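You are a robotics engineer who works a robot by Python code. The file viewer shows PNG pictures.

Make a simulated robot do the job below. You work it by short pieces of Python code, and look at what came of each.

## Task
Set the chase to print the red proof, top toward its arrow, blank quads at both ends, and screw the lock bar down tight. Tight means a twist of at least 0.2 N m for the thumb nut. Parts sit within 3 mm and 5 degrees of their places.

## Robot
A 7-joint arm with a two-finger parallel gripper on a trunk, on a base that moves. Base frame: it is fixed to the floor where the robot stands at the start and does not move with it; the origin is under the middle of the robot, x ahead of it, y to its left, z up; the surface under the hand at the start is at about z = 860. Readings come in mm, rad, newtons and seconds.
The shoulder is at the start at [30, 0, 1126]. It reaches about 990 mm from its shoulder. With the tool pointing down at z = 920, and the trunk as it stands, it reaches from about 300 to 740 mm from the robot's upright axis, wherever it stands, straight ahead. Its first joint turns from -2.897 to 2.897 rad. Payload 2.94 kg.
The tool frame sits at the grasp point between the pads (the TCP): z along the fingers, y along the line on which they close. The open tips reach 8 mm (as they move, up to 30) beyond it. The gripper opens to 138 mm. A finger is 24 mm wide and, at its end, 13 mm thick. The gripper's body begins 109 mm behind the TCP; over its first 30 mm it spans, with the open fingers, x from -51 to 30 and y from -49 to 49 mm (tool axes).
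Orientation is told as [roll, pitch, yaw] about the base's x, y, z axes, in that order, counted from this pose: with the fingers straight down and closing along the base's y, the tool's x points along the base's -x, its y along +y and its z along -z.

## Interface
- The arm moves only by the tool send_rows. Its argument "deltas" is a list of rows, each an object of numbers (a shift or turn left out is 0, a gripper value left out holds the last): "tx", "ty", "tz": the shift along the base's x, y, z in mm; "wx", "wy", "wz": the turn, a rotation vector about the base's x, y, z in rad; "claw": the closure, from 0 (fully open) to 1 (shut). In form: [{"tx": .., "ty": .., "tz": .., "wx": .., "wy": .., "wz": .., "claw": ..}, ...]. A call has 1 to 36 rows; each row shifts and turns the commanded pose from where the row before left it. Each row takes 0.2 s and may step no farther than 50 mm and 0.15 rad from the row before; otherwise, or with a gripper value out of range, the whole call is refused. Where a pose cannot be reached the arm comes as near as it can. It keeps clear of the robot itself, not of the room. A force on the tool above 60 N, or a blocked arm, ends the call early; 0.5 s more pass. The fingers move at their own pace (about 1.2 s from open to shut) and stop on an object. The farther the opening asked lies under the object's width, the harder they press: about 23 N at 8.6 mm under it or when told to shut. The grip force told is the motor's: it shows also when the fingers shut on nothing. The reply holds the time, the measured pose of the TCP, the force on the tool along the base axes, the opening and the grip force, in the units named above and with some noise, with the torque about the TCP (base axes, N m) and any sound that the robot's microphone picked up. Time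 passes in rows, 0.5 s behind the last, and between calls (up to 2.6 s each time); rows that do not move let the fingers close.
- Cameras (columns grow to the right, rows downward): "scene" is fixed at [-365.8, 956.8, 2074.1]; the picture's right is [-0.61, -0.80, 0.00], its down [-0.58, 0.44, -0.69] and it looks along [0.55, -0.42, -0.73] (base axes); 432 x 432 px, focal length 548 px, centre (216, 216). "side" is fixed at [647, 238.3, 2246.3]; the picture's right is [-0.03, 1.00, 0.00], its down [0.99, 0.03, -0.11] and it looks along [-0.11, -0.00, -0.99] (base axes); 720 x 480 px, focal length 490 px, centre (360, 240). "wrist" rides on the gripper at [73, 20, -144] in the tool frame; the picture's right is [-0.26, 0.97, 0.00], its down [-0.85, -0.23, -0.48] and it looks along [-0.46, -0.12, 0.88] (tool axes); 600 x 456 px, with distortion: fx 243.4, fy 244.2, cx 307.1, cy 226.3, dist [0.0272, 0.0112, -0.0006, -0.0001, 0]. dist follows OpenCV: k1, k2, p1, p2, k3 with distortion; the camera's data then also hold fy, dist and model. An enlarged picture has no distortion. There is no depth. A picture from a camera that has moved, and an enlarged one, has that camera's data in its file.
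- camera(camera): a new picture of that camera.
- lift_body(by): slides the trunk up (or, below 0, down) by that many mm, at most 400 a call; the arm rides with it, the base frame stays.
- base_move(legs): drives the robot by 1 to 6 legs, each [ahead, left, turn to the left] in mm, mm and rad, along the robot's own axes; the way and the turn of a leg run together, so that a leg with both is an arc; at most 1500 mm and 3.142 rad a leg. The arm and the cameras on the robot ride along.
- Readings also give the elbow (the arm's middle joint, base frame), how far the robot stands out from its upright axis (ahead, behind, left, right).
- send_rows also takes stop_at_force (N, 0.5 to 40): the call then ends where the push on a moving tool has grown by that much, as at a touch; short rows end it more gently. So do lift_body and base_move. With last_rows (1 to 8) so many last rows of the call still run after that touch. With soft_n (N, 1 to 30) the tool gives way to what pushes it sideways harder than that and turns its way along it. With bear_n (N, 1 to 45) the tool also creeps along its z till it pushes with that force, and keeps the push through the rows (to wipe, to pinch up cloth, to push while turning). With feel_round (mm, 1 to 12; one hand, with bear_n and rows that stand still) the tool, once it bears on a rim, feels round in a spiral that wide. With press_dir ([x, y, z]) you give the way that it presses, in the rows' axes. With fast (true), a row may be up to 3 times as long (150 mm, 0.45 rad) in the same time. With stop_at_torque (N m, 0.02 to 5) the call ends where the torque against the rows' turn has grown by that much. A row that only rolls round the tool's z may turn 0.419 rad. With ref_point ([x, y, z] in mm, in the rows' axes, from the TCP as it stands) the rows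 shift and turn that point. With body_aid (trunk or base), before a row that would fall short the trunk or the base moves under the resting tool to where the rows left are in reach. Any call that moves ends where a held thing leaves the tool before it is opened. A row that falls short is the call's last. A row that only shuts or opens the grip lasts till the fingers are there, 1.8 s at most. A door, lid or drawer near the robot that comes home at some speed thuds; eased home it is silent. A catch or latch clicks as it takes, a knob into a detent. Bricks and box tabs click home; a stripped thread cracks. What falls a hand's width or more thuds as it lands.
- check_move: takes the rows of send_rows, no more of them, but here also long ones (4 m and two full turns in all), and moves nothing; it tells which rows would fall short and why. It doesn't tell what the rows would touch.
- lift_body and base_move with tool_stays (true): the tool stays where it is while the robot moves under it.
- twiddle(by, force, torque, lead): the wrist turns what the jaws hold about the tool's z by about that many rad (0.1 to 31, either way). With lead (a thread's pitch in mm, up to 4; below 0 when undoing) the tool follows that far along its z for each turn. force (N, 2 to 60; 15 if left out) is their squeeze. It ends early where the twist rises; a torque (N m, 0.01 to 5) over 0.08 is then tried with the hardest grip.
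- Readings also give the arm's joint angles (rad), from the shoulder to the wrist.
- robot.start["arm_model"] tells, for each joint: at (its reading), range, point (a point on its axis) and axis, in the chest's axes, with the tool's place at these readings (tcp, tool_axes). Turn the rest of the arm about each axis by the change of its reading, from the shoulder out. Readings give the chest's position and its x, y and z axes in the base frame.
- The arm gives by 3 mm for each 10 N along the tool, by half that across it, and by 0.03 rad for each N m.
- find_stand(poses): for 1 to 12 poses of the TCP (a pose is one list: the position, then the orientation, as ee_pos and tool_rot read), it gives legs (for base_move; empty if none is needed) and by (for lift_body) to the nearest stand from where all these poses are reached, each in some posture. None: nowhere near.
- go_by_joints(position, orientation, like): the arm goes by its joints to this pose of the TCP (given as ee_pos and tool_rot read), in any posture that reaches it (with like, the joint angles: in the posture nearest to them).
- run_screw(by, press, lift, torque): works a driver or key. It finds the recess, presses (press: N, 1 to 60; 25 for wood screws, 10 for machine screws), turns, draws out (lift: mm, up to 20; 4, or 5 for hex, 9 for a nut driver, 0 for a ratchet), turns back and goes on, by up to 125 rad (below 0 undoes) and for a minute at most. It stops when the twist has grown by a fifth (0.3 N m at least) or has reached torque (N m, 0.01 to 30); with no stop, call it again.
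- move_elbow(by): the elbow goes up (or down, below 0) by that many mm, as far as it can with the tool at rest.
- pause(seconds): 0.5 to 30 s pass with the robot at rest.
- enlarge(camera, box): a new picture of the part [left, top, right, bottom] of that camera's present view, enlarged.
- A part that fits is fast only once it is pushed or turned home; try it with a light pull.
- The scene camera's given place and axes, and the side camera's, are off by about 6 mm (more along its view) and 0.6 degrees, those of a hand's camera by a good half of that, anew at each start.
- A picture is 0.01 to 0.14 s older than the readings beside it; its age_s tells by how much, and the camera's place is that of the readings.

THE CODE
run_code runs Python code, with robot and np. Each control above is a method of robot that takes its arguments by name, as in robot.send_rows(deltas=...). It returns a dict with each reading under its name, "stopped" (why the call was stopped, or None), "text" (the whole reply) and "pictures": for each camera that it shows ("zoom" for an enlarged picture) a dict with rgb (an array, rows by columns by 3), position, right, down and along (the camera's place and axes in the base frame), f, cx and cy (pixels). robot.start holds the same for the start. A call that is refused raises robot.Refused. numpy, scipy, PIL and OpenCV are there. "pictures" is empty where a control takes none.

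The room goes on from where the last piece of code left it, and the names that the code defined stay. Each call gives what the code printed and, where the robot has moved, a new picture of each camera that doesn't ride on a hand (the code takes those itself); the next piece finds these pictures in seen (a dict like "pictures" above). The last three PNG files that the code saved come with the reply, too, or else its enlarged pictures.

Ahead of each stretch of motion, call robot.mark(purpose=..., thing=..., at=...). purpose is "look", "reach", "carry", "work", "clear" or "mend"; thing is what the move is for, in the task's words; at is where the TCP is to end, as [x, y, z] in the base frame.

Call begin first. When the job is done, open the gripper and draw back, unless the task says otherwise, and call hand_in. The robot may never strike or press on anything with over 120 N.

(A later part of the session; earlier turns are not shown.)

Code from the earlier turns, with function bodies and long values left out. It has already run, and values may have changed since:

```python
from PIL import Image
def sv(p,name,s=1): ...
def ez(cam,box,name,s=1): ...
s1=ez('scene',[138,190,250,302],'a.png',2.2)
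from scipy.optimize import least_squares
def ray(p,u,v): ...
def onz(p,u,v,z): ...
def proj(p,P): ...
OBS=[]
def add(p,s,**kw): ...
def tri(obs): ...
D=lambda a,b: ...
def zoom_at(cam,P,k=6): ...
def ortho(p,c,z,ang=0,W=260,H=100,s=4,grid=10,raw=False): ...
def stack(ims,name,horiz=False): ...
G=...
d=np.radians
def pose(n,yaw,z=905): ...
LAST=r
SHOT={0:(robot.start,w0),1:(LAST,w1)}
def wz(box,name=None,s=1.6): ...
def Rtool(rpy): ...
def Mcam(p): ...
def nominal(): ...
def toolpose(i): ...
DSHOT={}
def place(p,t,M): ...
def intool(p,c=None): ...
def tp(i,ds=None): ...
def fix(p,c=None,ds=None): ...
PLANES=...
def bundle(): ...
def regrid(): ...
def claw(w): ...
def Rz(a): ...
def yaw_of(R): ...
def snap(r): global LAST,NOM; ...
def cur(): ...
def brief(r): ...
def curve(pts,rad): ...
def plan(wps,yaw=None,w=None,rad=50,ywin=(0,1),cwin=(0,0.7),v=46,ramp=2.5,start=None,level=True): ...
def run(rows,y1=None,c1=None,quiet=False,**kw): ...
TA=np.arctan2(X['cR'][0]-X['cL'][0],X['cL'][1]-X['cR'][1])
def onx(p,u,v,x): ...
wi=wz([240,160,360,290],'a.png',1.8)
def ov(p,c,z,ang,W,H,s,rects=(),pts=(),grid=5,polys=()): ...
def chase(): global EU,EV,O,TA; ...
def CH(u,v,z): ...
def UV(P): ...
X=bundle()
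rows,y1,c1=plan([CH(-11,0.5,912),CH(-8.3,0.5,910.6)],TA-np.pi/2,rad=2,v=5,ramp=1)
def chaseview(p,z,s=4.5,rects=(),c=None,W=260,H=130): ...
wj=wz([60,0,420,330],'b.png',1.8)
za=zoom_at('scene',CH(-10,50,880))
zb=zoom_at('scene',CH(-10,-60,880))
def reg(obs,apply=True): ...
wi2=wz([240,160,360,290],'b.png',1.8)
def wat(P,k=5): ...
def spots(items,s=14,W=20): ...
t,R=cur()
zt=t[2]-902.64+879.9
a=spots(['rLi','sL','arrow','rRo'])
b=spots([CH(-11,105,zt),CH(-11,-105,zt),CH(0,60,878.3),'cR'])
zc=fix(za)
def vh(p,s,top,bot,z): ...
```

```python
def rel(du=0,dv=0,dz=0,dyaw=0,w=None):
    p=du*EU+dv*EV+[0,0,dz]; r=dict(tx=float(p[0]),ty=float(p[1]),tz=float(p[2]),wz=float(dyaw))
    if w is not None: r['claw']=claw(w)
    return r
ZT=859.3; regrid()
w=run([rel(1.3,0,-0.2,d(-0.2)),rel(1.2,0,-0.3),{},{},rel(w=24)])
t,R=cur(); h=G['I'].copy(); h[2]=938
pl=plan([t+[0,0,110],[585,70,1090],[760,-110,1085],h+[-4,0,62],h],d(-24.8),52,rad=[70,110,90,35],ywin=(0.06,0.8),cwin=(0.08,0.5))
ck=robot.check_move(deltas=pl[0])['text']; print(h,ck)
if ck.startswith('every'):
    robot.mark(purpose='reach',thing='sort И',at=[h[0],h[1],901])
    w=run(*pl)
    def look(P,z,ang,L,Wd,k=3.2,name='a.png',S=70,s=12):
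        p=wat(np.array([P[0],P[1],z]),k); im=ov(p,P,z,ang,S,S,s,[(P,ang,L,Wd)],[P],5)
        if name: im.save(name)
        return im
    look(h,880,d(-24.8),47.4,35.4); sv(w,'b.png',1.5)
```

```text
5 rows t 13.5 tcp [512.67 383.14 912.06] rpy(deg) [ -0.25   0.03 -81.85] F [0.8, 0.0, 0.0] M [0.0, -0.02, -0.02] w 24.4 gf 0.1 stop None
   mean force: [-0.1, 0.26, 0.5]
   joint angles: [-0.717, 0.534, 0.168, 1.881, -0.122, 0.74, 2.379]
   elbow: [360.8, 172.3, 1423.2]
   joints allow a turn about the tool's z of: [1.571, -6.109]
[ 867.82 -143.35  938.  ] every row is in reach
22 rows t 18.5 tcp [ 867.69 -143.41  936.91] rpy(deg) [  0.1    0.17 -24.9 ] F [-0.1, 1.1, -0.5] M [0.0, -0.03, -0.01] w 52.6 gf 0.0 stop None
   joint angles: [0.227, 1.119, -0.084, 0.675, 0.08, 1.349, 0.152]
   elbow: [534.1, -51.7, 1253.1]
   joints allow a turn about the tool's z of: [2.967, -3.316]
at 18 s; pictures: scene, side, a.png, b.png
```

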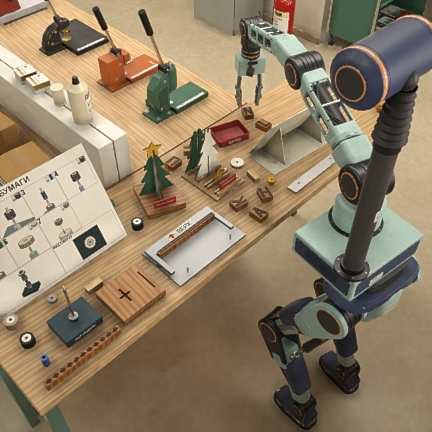

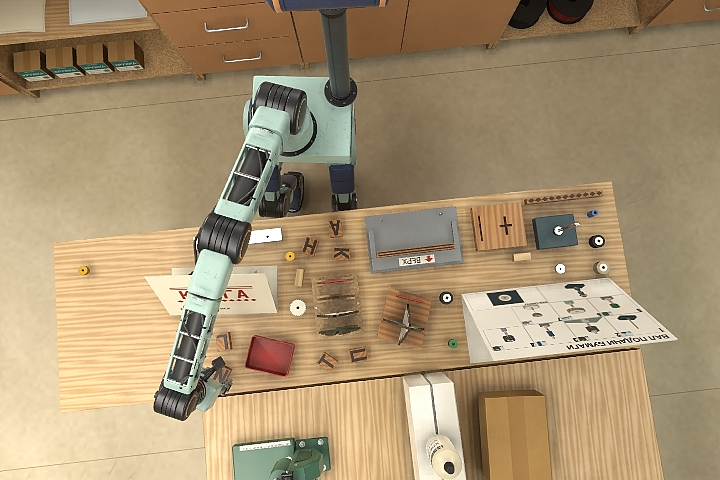

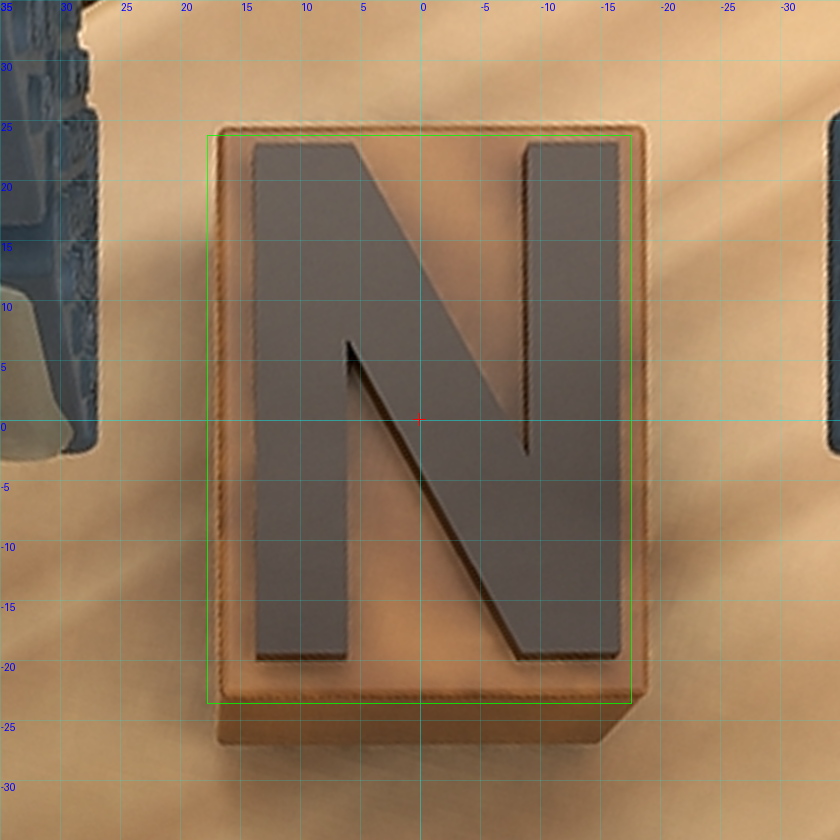

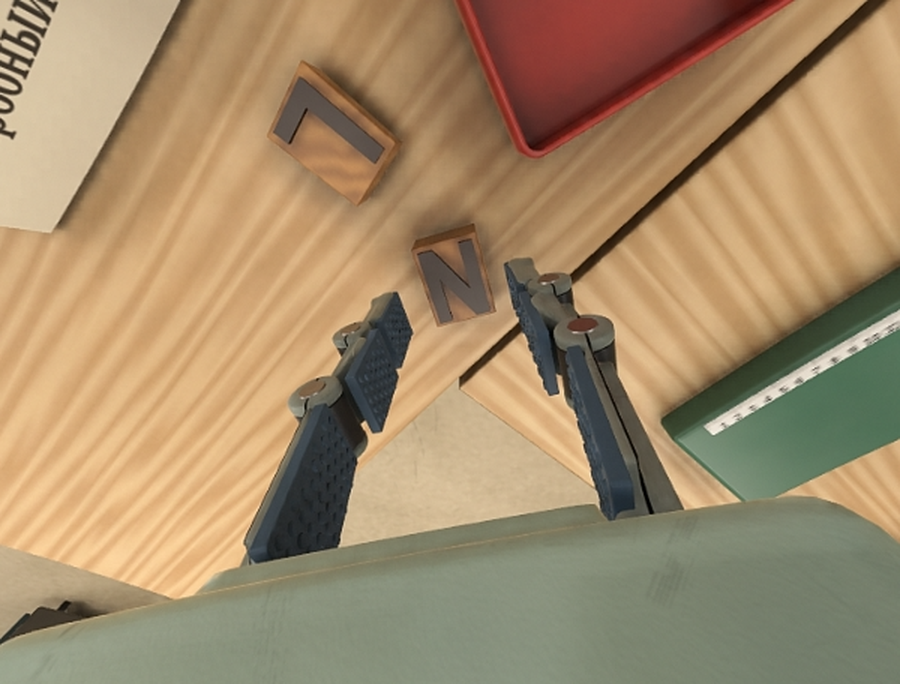

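```python
def sidechase(name='c.png',z=889.3,rects=()):
    p=zoom_at('side',CH(-45,0,885)); im=chaseview(p,z,rects=rects,c=CH(-50,0,0),H=150); im.save(name); return p
sidechase(rects=[(CH(-8,0,0),TA,15.6,218.4)])
look(G['G'],880,d(10.7),47.6,35.6,name='b.png',s=9)
def off(P,ang,a,b,z): Q=np.array(P,float)+Rz(ang)@[a,b,0]; Q[2]=z; return Q
def grasp(P,yaw,wd):
    rows,y1,c1=plan([P],yaw,v=25,ramp=1.5)
    return run(rows+[{},{'claw':claw(wd-10) if wd>24 else 1.0}],y1)
g=off(h,d(-24.8),0.7,-1.0,899)
w=grasp(g,d(-24.8),35.6); ZP=cur()[0][2]
if 33<LAST['width']<38:
    t,R=cur(); h=CH(-43,0,934)
    pl=plan([t+[-3,0,90],[745,-105,1105],[575,40,1105],h+[0,-5,75],h],TA,rad=[45,90,100,35],ywin=(0.1,0.85))
    ck=robot.check_move(deltas=pl[0])['text']; print(ck)
    if ck.startswith('every'):
        robot.mark(purpose='carry',thing='sort И',at=list(CH(-40,0,908.5)))
        w=run(*pl); print(UV(cur()[0]))
        stack(spots(['rLi','sL','sR','rRi'])[:4],'a.png',True)
```

```text
6 rows t 20.4 tcp [ 868.44 -144.96  899.72] rpy(deg) [  0.02  -0.4  -24.91] F [-0.3, 0.2, 0.9] M [0.07, -0.03, 0.0] w 36.0 gf 22.4 stop None
   mean force: [0.13, -0.02, 0.23]
   joint angles: [0.225, 1.143, -0.084, 0.737, 0.08, 1.257, 0.148]
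   elbow: [539.2, -51.5, 1244.9]
   joints allow a turn about the tool's z of: [2.967, -3.316]
every row is in reach
22 rows t 25.3 tcp [477.32 378.39 934.07] rpy(deg) [-0.04  0.2   7.88] F [-0.1, 0.9, 0.0] M [-0.01, -0.01, 0.01] w 36.0 gf 22.1 stop None
   joint angles: [-0.6, 0.454, 0.367, 1.967, -0.227, 0.763, 0.958]
   elbow: [351.7, 143.5, 1437.2]
   joints allow a turn about the tool's z of: [3.142, -4.712]
[-44.24   0.51 934.07]
at 25 s; pictures: scene, side, c.png, b.png, a.png
```

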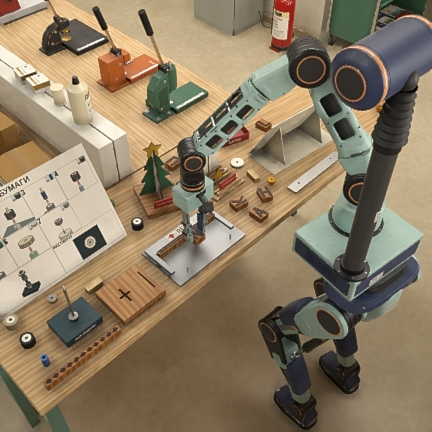

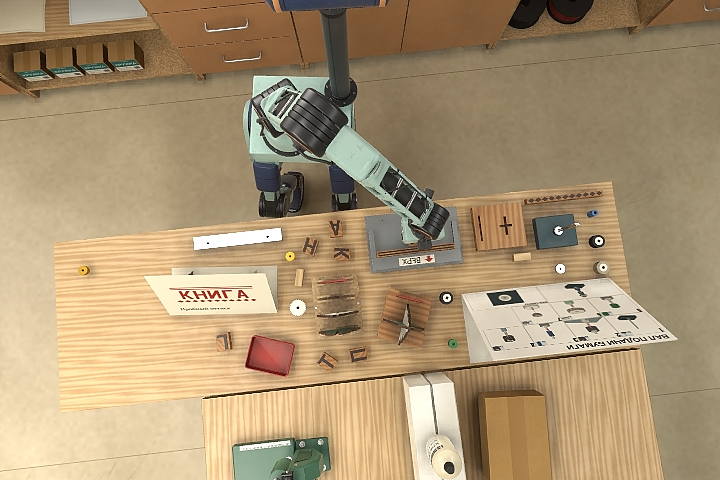

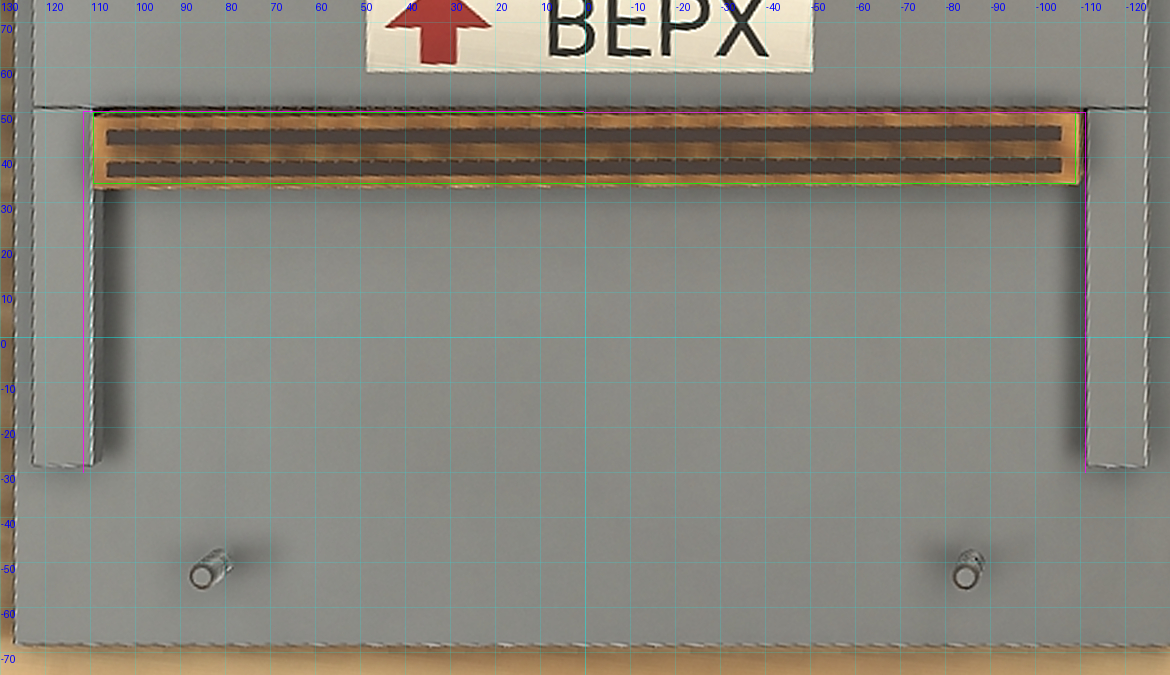

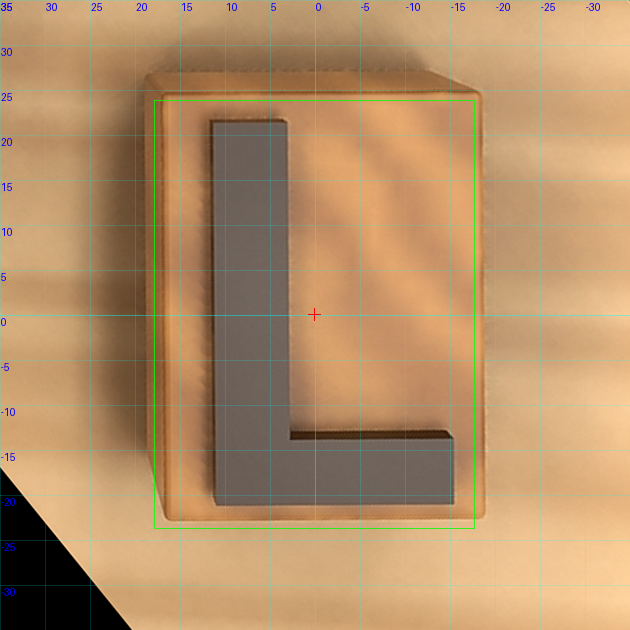

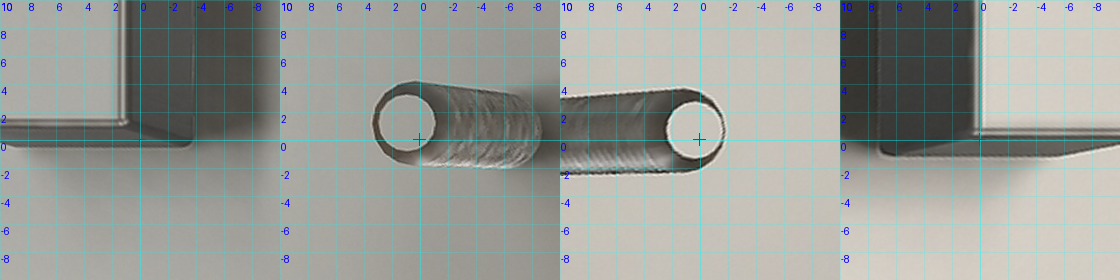

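```python
def regoff(keep=True,**kw):
    obs=[]
    for n,(a,b) in kw.items():
        p=wat(X[n]); p['sig']=1.0; p.pop('rgb'); u,v=proj(fix(p),X[n]+a*EU+b*EV); obs.append((p,1,n,u,v))
    reg(obs)
    if keep:
        for p,s,n,u,v in obs: OBS.append((n,p,u,v))
    t,R=cur(); print('tcp in chase',UV(t),'yaw-TA',np.degrees(yaw_of(R)-TA))
regoff(rLi=(1.1,0.8),sL=(1.2,0.9),sR=(0.7,0.3),rRi=(0.5,0.3))
def held(L,Wd,ht=20.8,s=10,S=64):
    t,R=cur(); z=t[2]-ZP+ZT+ht; c=t+R[:,2]*(t[2]-z)
    return ov(wat(c,3.5),c,z,TA,S,S,s,[(c,TA,L,Wd)],[c],5)
t,R=cur()
stack([held(47.6,35.6),ov(wat(CH(-10,0,889),2.5),CH(-16,0,0),889.1,TA,120,64,10,[(CH(-8,0,0),TA,15.6,218.4)],[],5)],'a.png',True)
stack(spots([CH(-8,106,889.1),CH(-8,-106,889.1),'cL','cR'],12,26),'b.png',True)
```

```text
reg [-0.81 -0.62 -0.46] [ 0.07 -0.9   2.6 ] max res 1.7315832798103181
tcp in chase [-45.13   0.01 933.61] yaw-TA 0.08477053720507122
at 25 s; pictures: a.png, b.png
```

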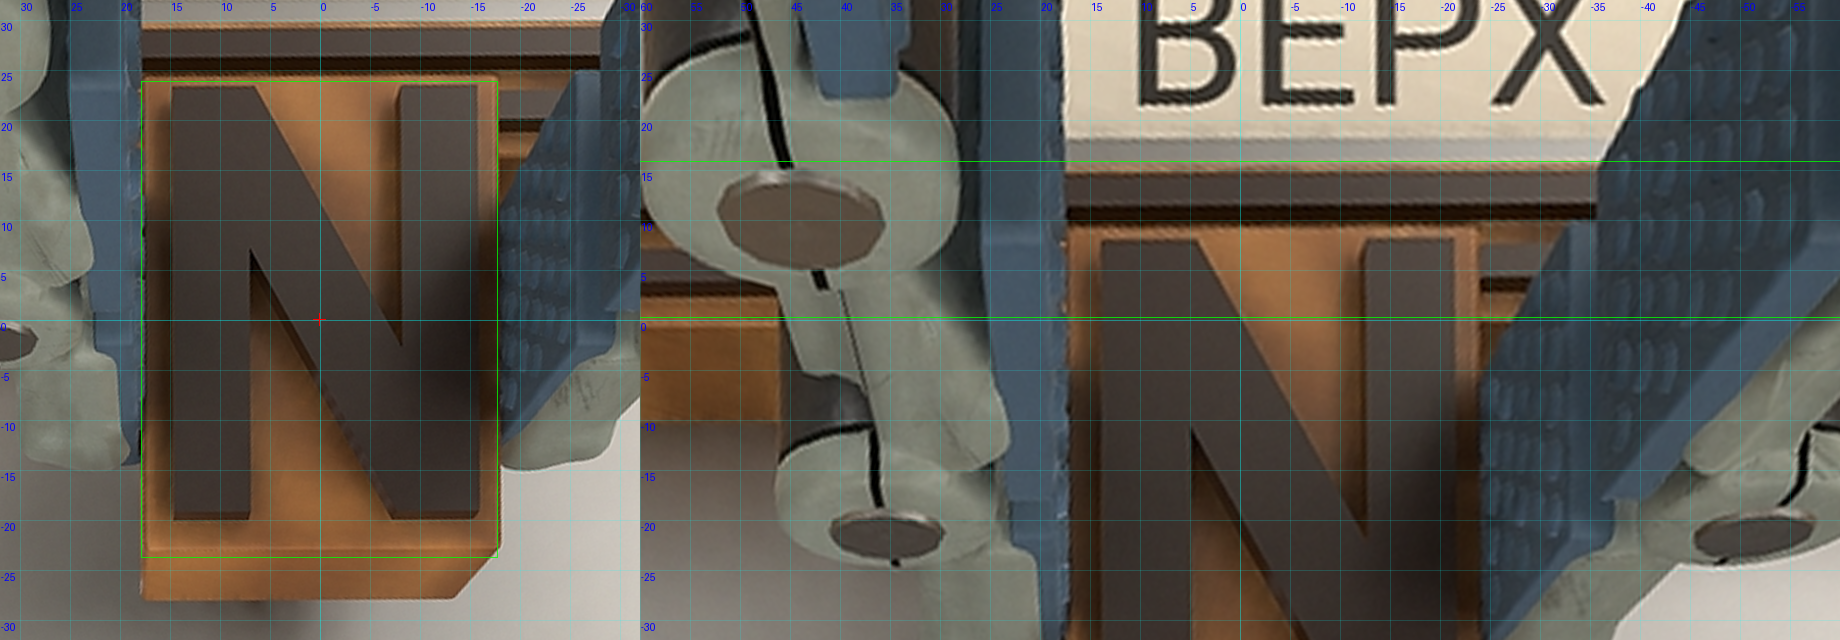

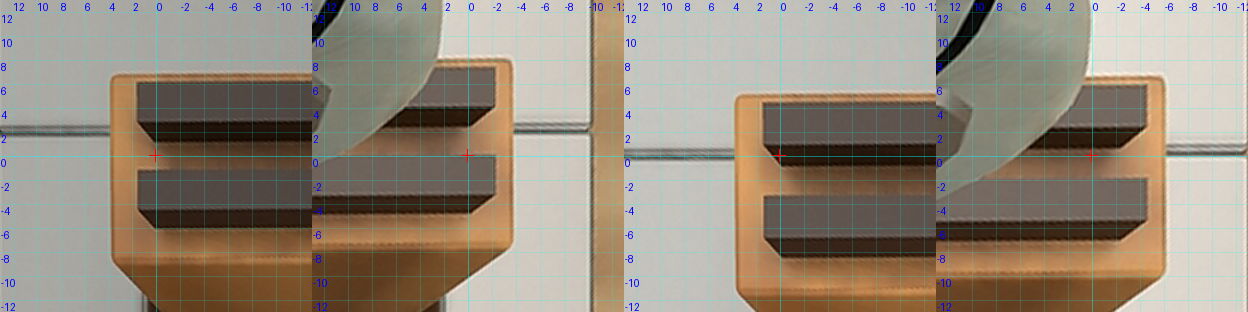

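```python
def setdown(wps,yaw,wopen,f=14):
    rows,y1,c1=plan(wps,yaw,rad=2,v=5,ramp=1)
    w=run(rows+[{}],y1,stop_at_force=f); print('  at',UV(cur()[0]))
    if LAST['stopped'] or np.linalg.norm(LAST['wrist_force'])>7: return False
    if wopen: run([rel(w=wopen)],quiet=True); print('  open',LAST['width'],LAST['wrist_force'],UV(cur()[0]))
    return True
def go(pl,purpose,thing,at):
    ck=robot.check_move(deltas=pl[0][:36])['text']
    if not ck.startswith('every'): print(ck); raise RuntimeError('not in reach')
    robot.mark(purpose=purpose,thing=thing,at=[float(a) for a in at])
    return run(*pl)
if setdown([CH(-43,0,911.5),CH(-40.4,0,910.3),CH(-40.3,0,909.1)],TA,44):
    t,R=cur(); h=off(G['G'],d(10.7),1.0,-1.0,937)
    w=go(plan([t+[0,0,110],[580,60,1090],h+[-12,12,150],h],d(-79.0),64,rad=[70,110,70],ywin=(0.06,0.85),cwin=(0.08,0.5)),'reach','sort Г',[h[0],h[1],899])
    look(h,880,d(11),47.6,35.6); sidechase(rects=[(CH(-8,0,0),TA,15.6,219.6),(CH(-40,0,0),TA,47.6,35.6)])
```

```text
8 rows t 27.0 tcp [482.77 378.87 909.28] rpy(deg) [-0.04  0.18  7.85] F [-2.2, -1.0, 2.6] M [0.01, 0.05, -0.02] w 36.0 gf 23.0 stop None
   joint angles: [-0.613, 0.508, 0.346, 1.967, -0.251, 0.712, 0.97]
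   elbow: [361.2, 156.5, 1428.2]
   joints allow a turn about the tool's z of: [3.142, -4.712]
  at [-38.79   0.23 909.28]
  open 43.9 [0.4, 0.4, 0.6] [-38.71  -0.36 909.96]
22 rows t 32.4 tcp [ 780.09 -142.9   937.12] rpy(deg) [ -0.04  -0.06 -78.86] F [-0.2, 0.3, -0.7] M [-0.02, 0.01, -0.05] w 64.1 gf 0.0 stop None
   joint angles: [0.206, 0.803, -0.138, 1.295, 0.11, 1.052, 1.018]
   elbow: [479.1, -30.5, 1354.0]
   joints allow a turn about the tool's z of: [2.443, -4.538]
at 32 s; pictures: scene, side, a.png, c.png
```

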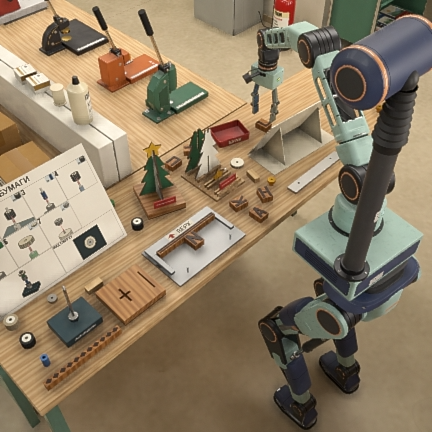

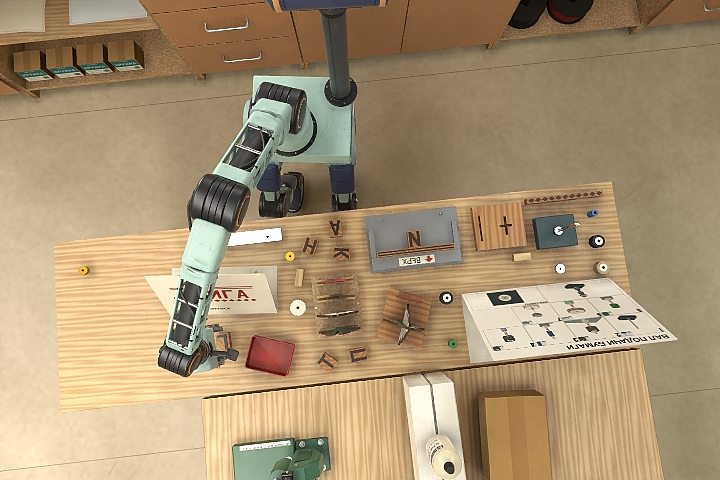

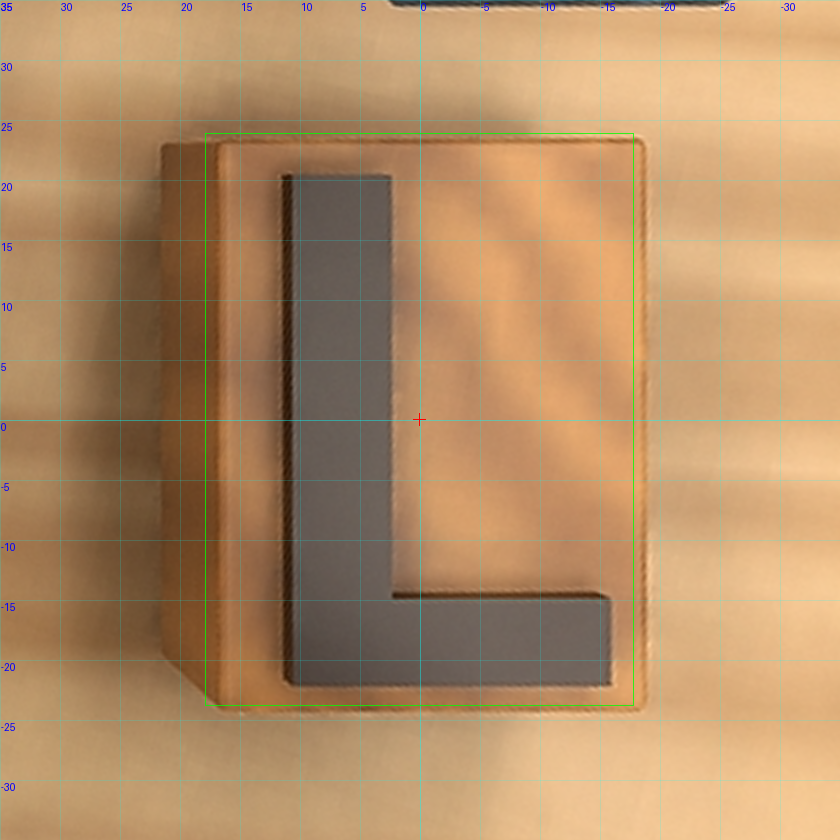

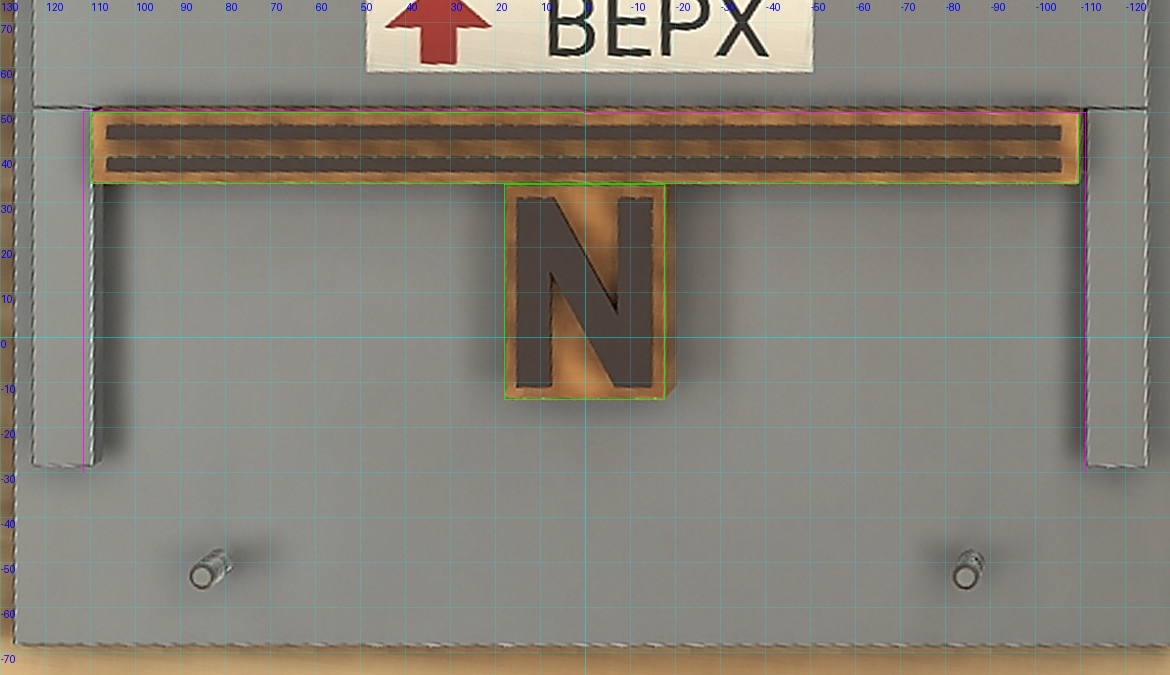

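```python
g=off(h,d(11),-0.4,-1.0,899)
w=grasp(g,d(-78.9),47.6); ZP=cur()[0][2]
assert 45<LAST['width']<50
t,R=cur(); h=CH(-56.6,39,934); YX=TA+np.pi/2
w=go(plan([t+[-3,3,205],[585,15,1105],h+[0,-8,80],h],YX,rad=[85,100,38],ywin=(0.04,0.95)),'carry','sort Г',CH(-56.6,36,909))
print(UV(cur()[0])); sv(w,'b.png',1.5)
stack(spots(['cR','lab1','sR','rRi']),'a.png',True)
```

```text
6 rows t 34.2 tcp [ 778.68 -144.33  898.59] rpy(deg) [ -0.02  -0.19 -78.79] F [-0.3, -0.3, 0.6] M [0.0, 0.0, 0.03] w 47.9 gf 23.3 stop None
   mean force: [-0.1, -0.06, -0.09]
   joint angles: [0.209, 0.853, -0.134, 1.323, 0.119, 0.974, 1.009]
   elbow: [493.5, -36.3, 1337.3]
   joints allow a turn about the tool's z of: [2.443, -4.538]
29 rows t 40.4 tcp [460.5  414.21 932.46] rpy(deg) [ 0.06  0.09 97.66] F [-0.2, -0.9, -0.4] M [-0.01, 0.01, 0.01] w 47.9 gf 22.8 stop None
   joint angles: [-0.527, 0.538, 0.572, 1.899, -0.389, 0.819, -0.4]
   elbow: [376.4, 150.9, 1419.7]
   joints allow a turn about the tool's z of: [4.363, -3.142]
[-55.95  38.31 932.46]
at 40 s; pictures: scene, side, b.png, a.png
```

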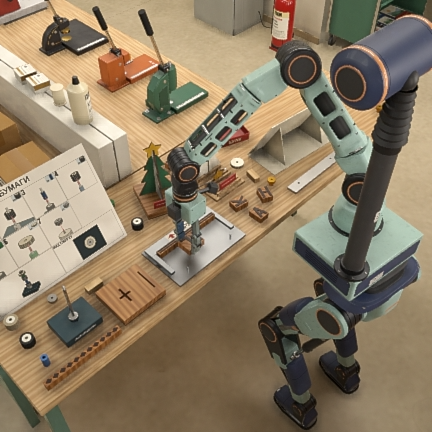

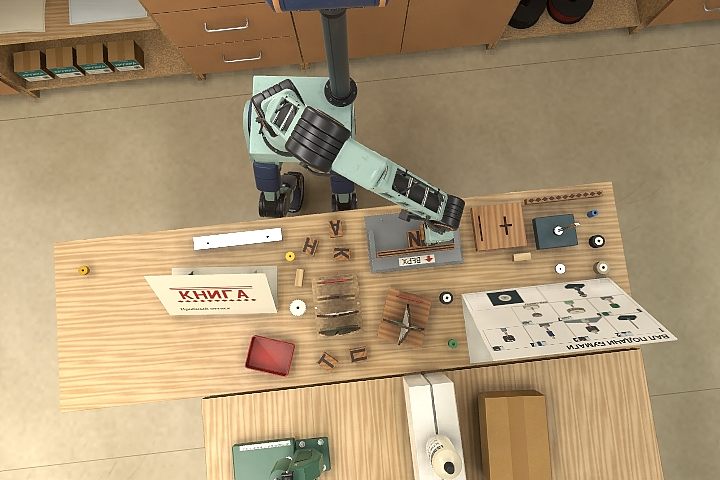

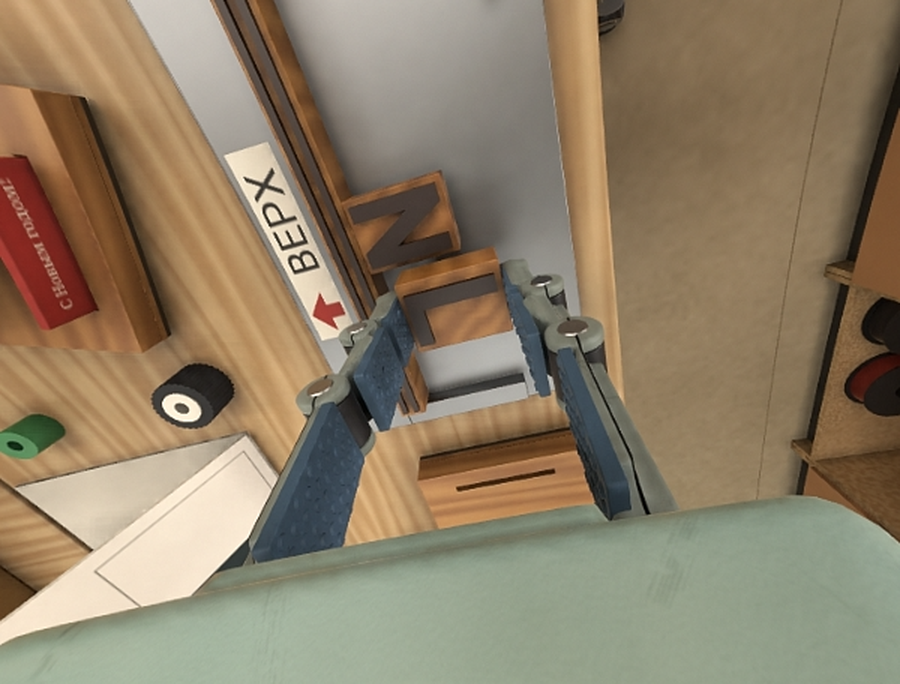

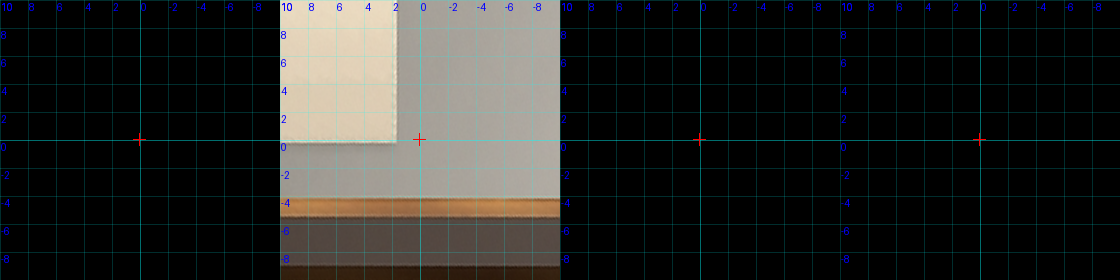

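```python
print({n:UV(X[n]) for n in('lab1','lab2','arrow')})
RECT=[(CH(-7.9,0,0),TA,15.6,219.6),(CH(-39.7,0,0),TA,47.6,35.6)]
def near(u,v,W=100,H=100,s=9,z=889.2,k=2.6): return ov(wat(CH(u,v,z),k),CH(u,v,0),z,TA,W,H,s,RECT,[],5,[[CH(-80,111.5,0),CH(0,111.5,0),CH(0,-111.5,0),CH(-80,-111.5,0)]])
stack([held(47.6,35.6),near(-35,0,70,80,10)],'a.png',True)
stack(spots(['lab1','lab2','arrow','cL',CH(-60,111.5,878.3)]),'b.png',True)
```

```text
{'lab1': array([  8.37, -49.79, 879.51]), 'lab2': array([ 30.31, -49.67, 879.02]), 'arrow': array([ 28.49,  34.26, 879.49])}
at 40 s; pictures: a.png, b.png
```

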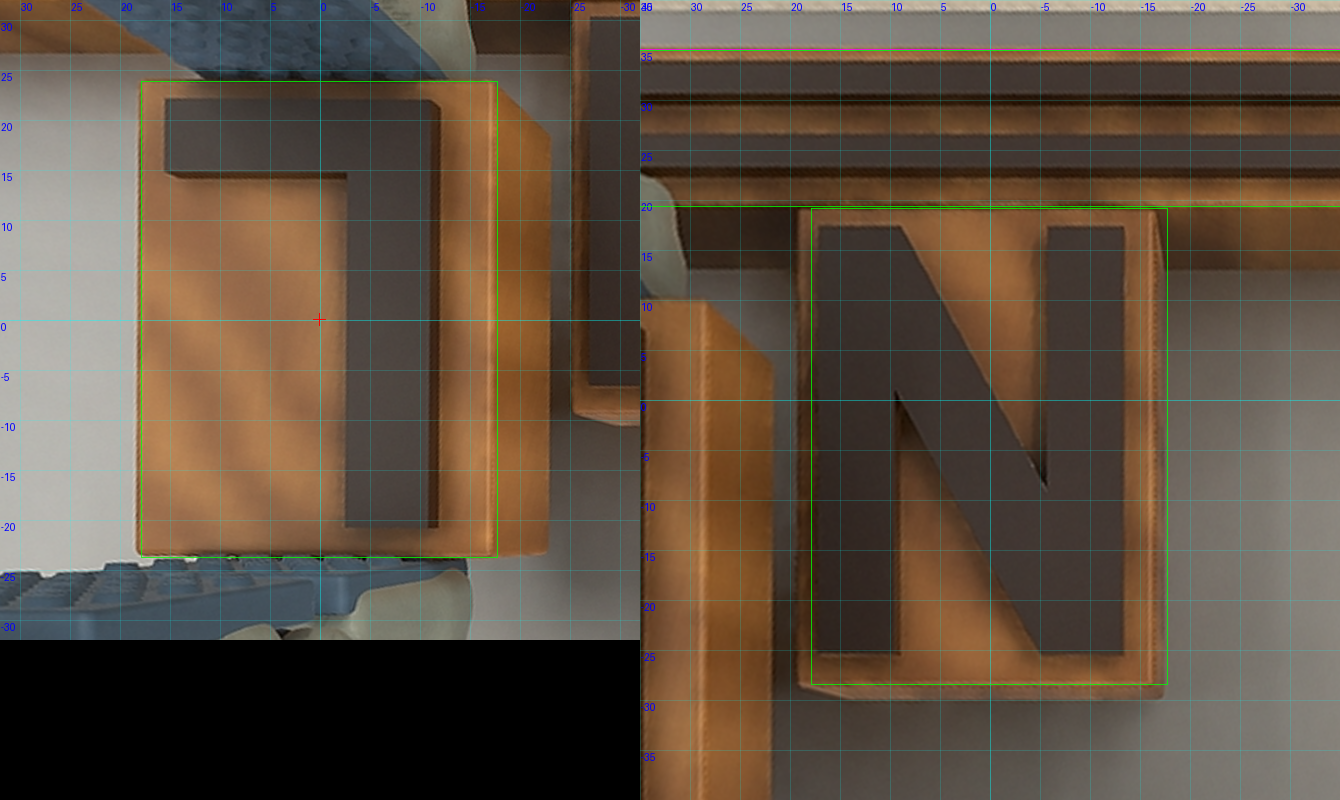

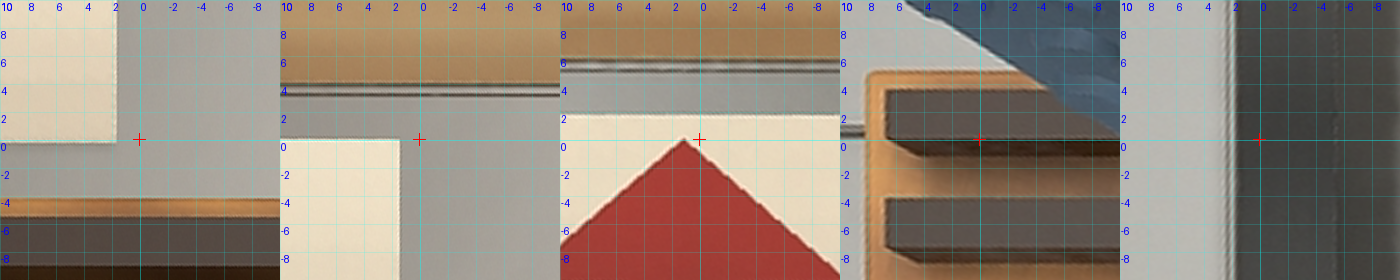

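```python
regoff(lab1=(-0.2,1.7),lab2=(0,1.4),arrow=(0.1,1.1))
PLANES.append(['lab1','lab2','arrow'])
# earlier close view from the other side (rule set-down)
k5=wj['shot']
for n,(a,b) in dict(rLi=(-0.8,-0.6),sL=(-1.0,-0.7),arrow=(-0.6,-1.0),rRo=(-1.2,-1.3)).items():
    p={k:v for k,v in wj.items() if k!='rgb'}; p['f']=1200.; p['sig']=1.0; u,v=proj(fix(p),X[n]+a*EU+b*EV); OBS.append((n,p,u,v))
X=bundle(); chase()
print({n:UV(X[n]) for n in('lab1','lab2','arrow','sL','sR','rLi','rRi','pNL','A2b','A1')})
print(UV(cur()[0]))
stack([held(47.6,35.6),near(-35,0,70,64,10)],'a.png',True)
```

```text
reg [-0.18 -1.56  0.69] [-0.85  0.39  1.78] max res 2.618953729649813
tcp in chase [-56.35  36.79 933.16] yaw-TA 89.8243222611706
side [-7.01 -2.59 -4.12] [ 0.11 -0.01  0.17]
scene [ 4.14 -0.16 -7.77] [-0.23  0.15  0.15]
wrist [3.25 4.38 8.54] [ 0.19 -0.12  0.06]
shot 0 [ 0.4  -0.13  0.01] [-0.16 -1.51 -1.21]
shot 1 [-0.09  0.06  0.03] [-0.88  0.24 -0.62]
shot 2 [ 0.26 -0.34  0.09] [-0.24 -0.1   0.42]
shot 4 [-0.86  0.48 -0.05] [-0.29 -0.39 -0.36]
shot 5 [ 0.26  0.63 -0.11] [ 0.47 -0.29 -0.  ]
shot 9 [-0.29 -0.24 -0.18] [-0.27 -0.06  1.44]
shot 14 [ 0.06 -0.19  0.2 ] [-0.54 -0.4   0.34]
pads [11.96 33.6   8.08  1.36 28.68  0.37]
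rms 0.778574734550568 2.872581421799191
O [520.99 384.48 879.86] TA 7.876228217692477
{'lab1': array([  8.35, -49.62, 880.88]), 'lab2': array([ 30.23, -49.66, 880.87]), 'arrow': array([ 28.56,  34.1 , 880.9 ]), 'sL': array([-103.34,   85.26,  890.86]), 'sR': array([-103.29,  -84.67,  890.86]), 'rLi': array([-80.01, 111.56, 879.86]), 'rRi': array([ -79.92, -111.13,  879.87]), 'pNL': array([-122.07,  131.41,  868.9 ]), 'A2b': array([-120.42, -199.05,  860.26]), 'A1': array([-119.96, -234.27,  881.25])}
[-55.81  37.54 932.66]
at 40 s; pictures: a.png
```

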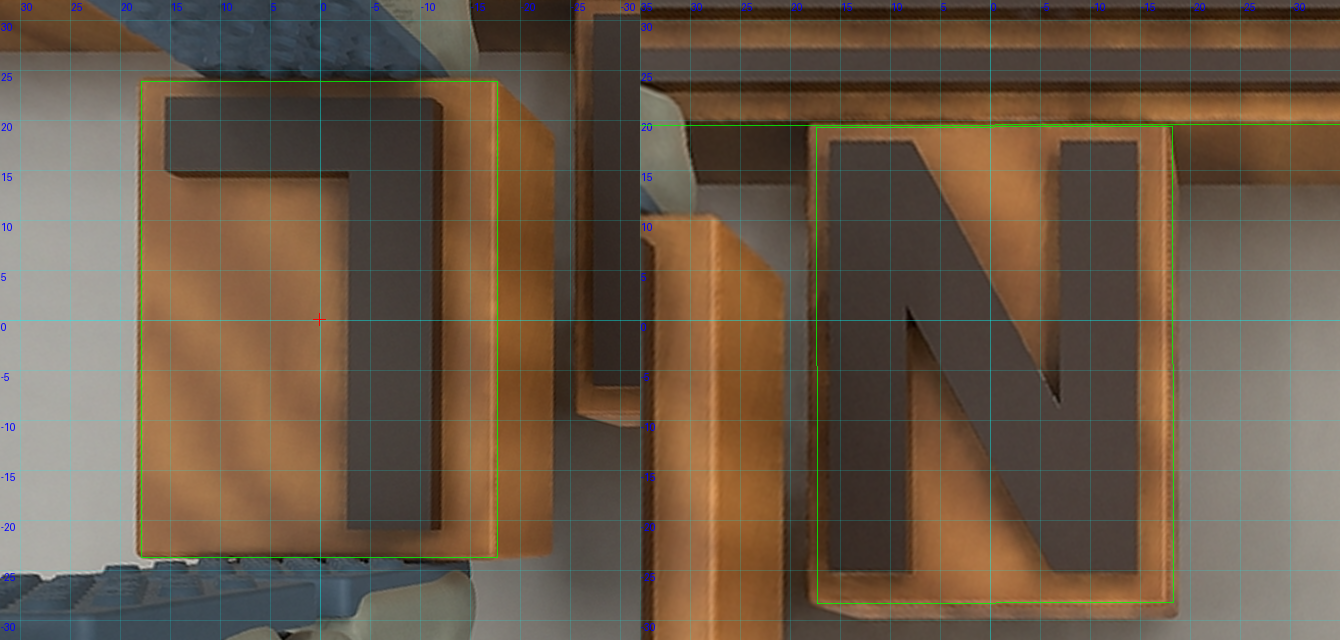

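```python
ZT=860.2; ZS=881.1; ZC=890.3; YX=TA+np.pi/2; regrid()
def cen(a): 
    c=np.mean([X[a+str(i+1)] for i in range(4)],0); e=X[a+'4']-X[a+'1']+X[a+'3']-X[a+'2']; f=X[a+'2']-X[a+'1']+X[a+'3']-X[a+'4']
    return c,np.arctan2(e[1]-f[0],e[0]+f[1])
for a in('A','H','K','q1','q2'): print(a,cen(a)[0],np.degrees(cen(a)[1]))
RECT[:]=[(CH(-7.9,0,0),TA,15.6,219.6),(CH(-39.7,0,0),TA,47.6,35.6)]
if setdown([CH(-56.5,37.8,910.6),CH(-56.5,36.1,909.6),CH(-56.5,36.0,908.4)],YX,52):
    RECT.append((CH(-56.5,36.1,0),TA,47.6,35.6))
    t,R=cur(); h,ang=cen('H'); h[2]=932
    w=go(plan([t+[0,0,62],h+[0,0,38],h],ang+np.pi/2,62,rad=[35,30],ywin=(0.12,0.85),cwin=(0.12,0.5),v=40),'reach','sort Н',[h[0],h[1],899])
    look(h,ZS,ang,47.6,35.6); sidechase(z=ZC,rects=RECT)
```

```text
A [454.98 157.02 881.24] 8.544658849468432
H [507.75  86.87 881.25] -16.37841240807101
K [526.6  176.42 881.25] -1.8980675528561195
q1 [596.61  59.85 879.2 ] -5.654087467585633
q2 [523.49 683.51 879.2 ] 6.842806013869148
7 rows t 42.2 tcp [460.01 412.54 908.59] rpy(deg) [-0.1  -0.03 97.99] F [-0.1, -0.7, -0.9] M [-0.02, 0.02, 0.02] w 47.9 gf 22.6 stop None
   joint angles: [-0.546, 0.576, 0.546, 1.92, -0.424, 0.759, -0.379]
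   elbow: [382.7, 160.1, 1413.8]
   joints allow a turn about the tool's z of: [4.538, -3.142]
  at [-56.55  36.15 908.59]
  open 52.0 [0.3, 0.0, -0.4] [-56.75  36.06 908.67]
13 rows t 45.8 tcp [507.28  87.05 932.01] rpy(deg) [ 0.15  0.04 73.57] F [0.4, -0.4, -0.6] M [-0.03, 0.04, 0.02] w 61.9 gf 0.0 stop None
   joint angles: [0.152, 0.162, 0.356, 2.409, -0.101, 0.585, -1.002]
   elbow: [293.2, 27.7, 1474.1]
   joints allow a turn about the tool's z of: [4.189, -2.967]
at 46 s; pictures: scene, side, a.png, c.png
```

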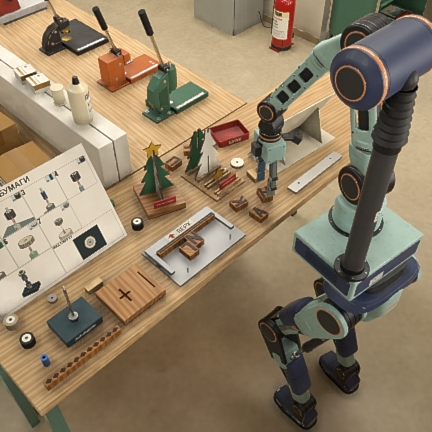

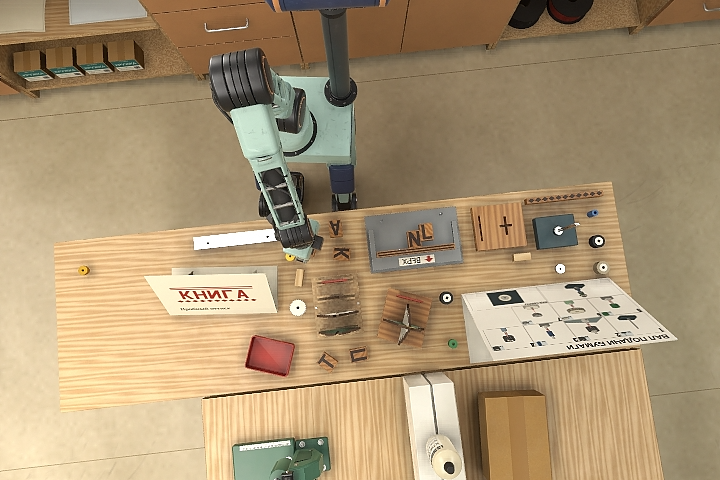

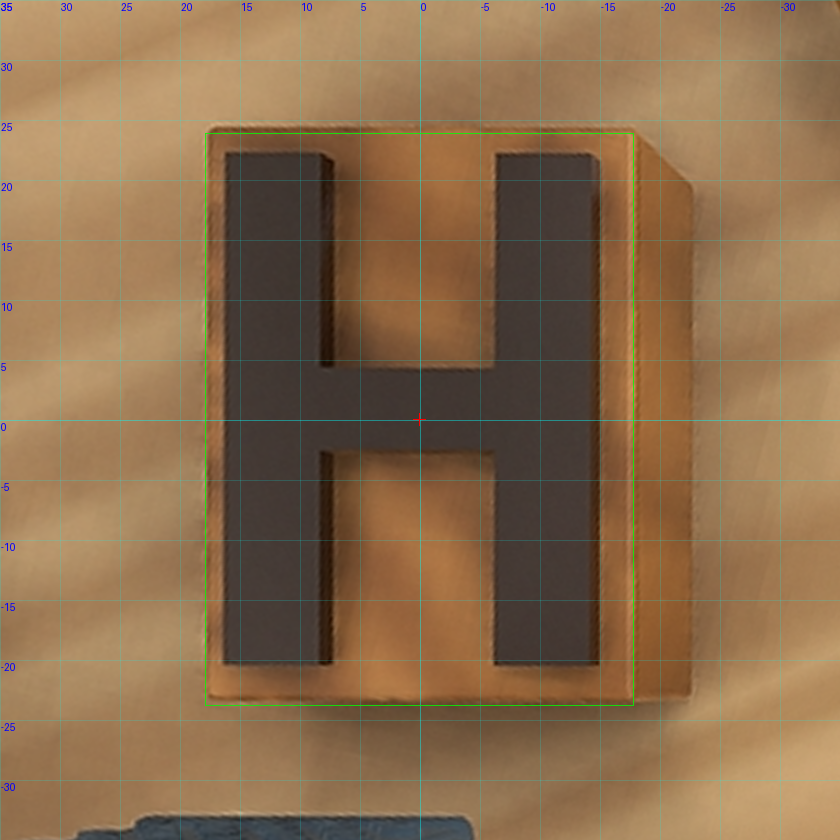

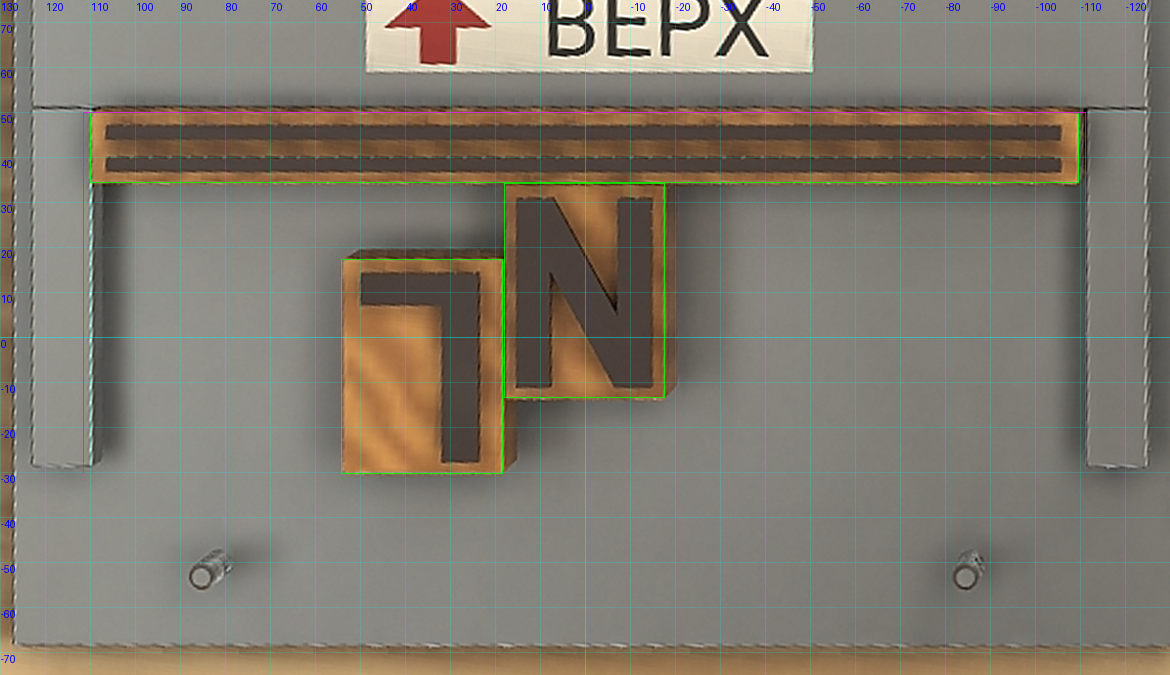

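```python
wcard=wat(np.array([593,-7,990.]),2.2); sv(wcard,'c.png',1.5)
g=off(h,ang,0.5,-0.1,899)
w=grasp(g,ang+np.pi/2,47.6); ZP=(cur()[0][2]+899)/2
assert 45<LAST['width']<50
t,R=cur(); h=CH(-56.5,-39,934)
w=go(plan([t+[0,0,70],h+[0,0,36],h],YX,rad=[35,30],ywin=(0.1,0.85),v=40),'carry','sort Н',CH(-56.5,-36,908.5))
print(UV(cur()[0]))
stack([held(47.6,35.6),near(-45,20,90,90,8)],'a.png',True)
stack(spots(['lab1','lab2','arrow','rRi','sR']),'b.png',True)
```

```text
5 rows t 47.7 tcp [508.58  86.39 899.95] rpy(deg) [ 0.12  0.08 73.55] F [-0.2, 0.6, 0.0] M [0.0, -0.01, -0.03] w 47.9 gf 20.8 stop None
   mean force: [0.14, -0.27, -0.16]
   joint angles: [0.115, 0.258, 0.325, 2.424, -0.176, 0.48, -0.93]
   elbow: [329.7, 26.8, 1466.1]
   joints allow a turn about the tool's z of: [5.236, -2.967]
12 rows t 50.6 tcp [469.86 337.77 934.02] rpy(deg) [-0.41 -0.15 97.86] F [0.2, 0.3, -0.1] M [0.02, -0.01, 0.0] w 47.9 gf 20.8 stop None
   joint angles: [-0.377, 0.401, 0.562, 2.103, -0.328, 0.712, -0.557]
   elbow: [354.1, 105.3, 1447.9]
   joints allow a turn about the tool's z of: [4.712, -3.142]
[-57.05 -39.27 934.02]
at 51 s; pictures: scene, side, c.png, a.png, b.png
```

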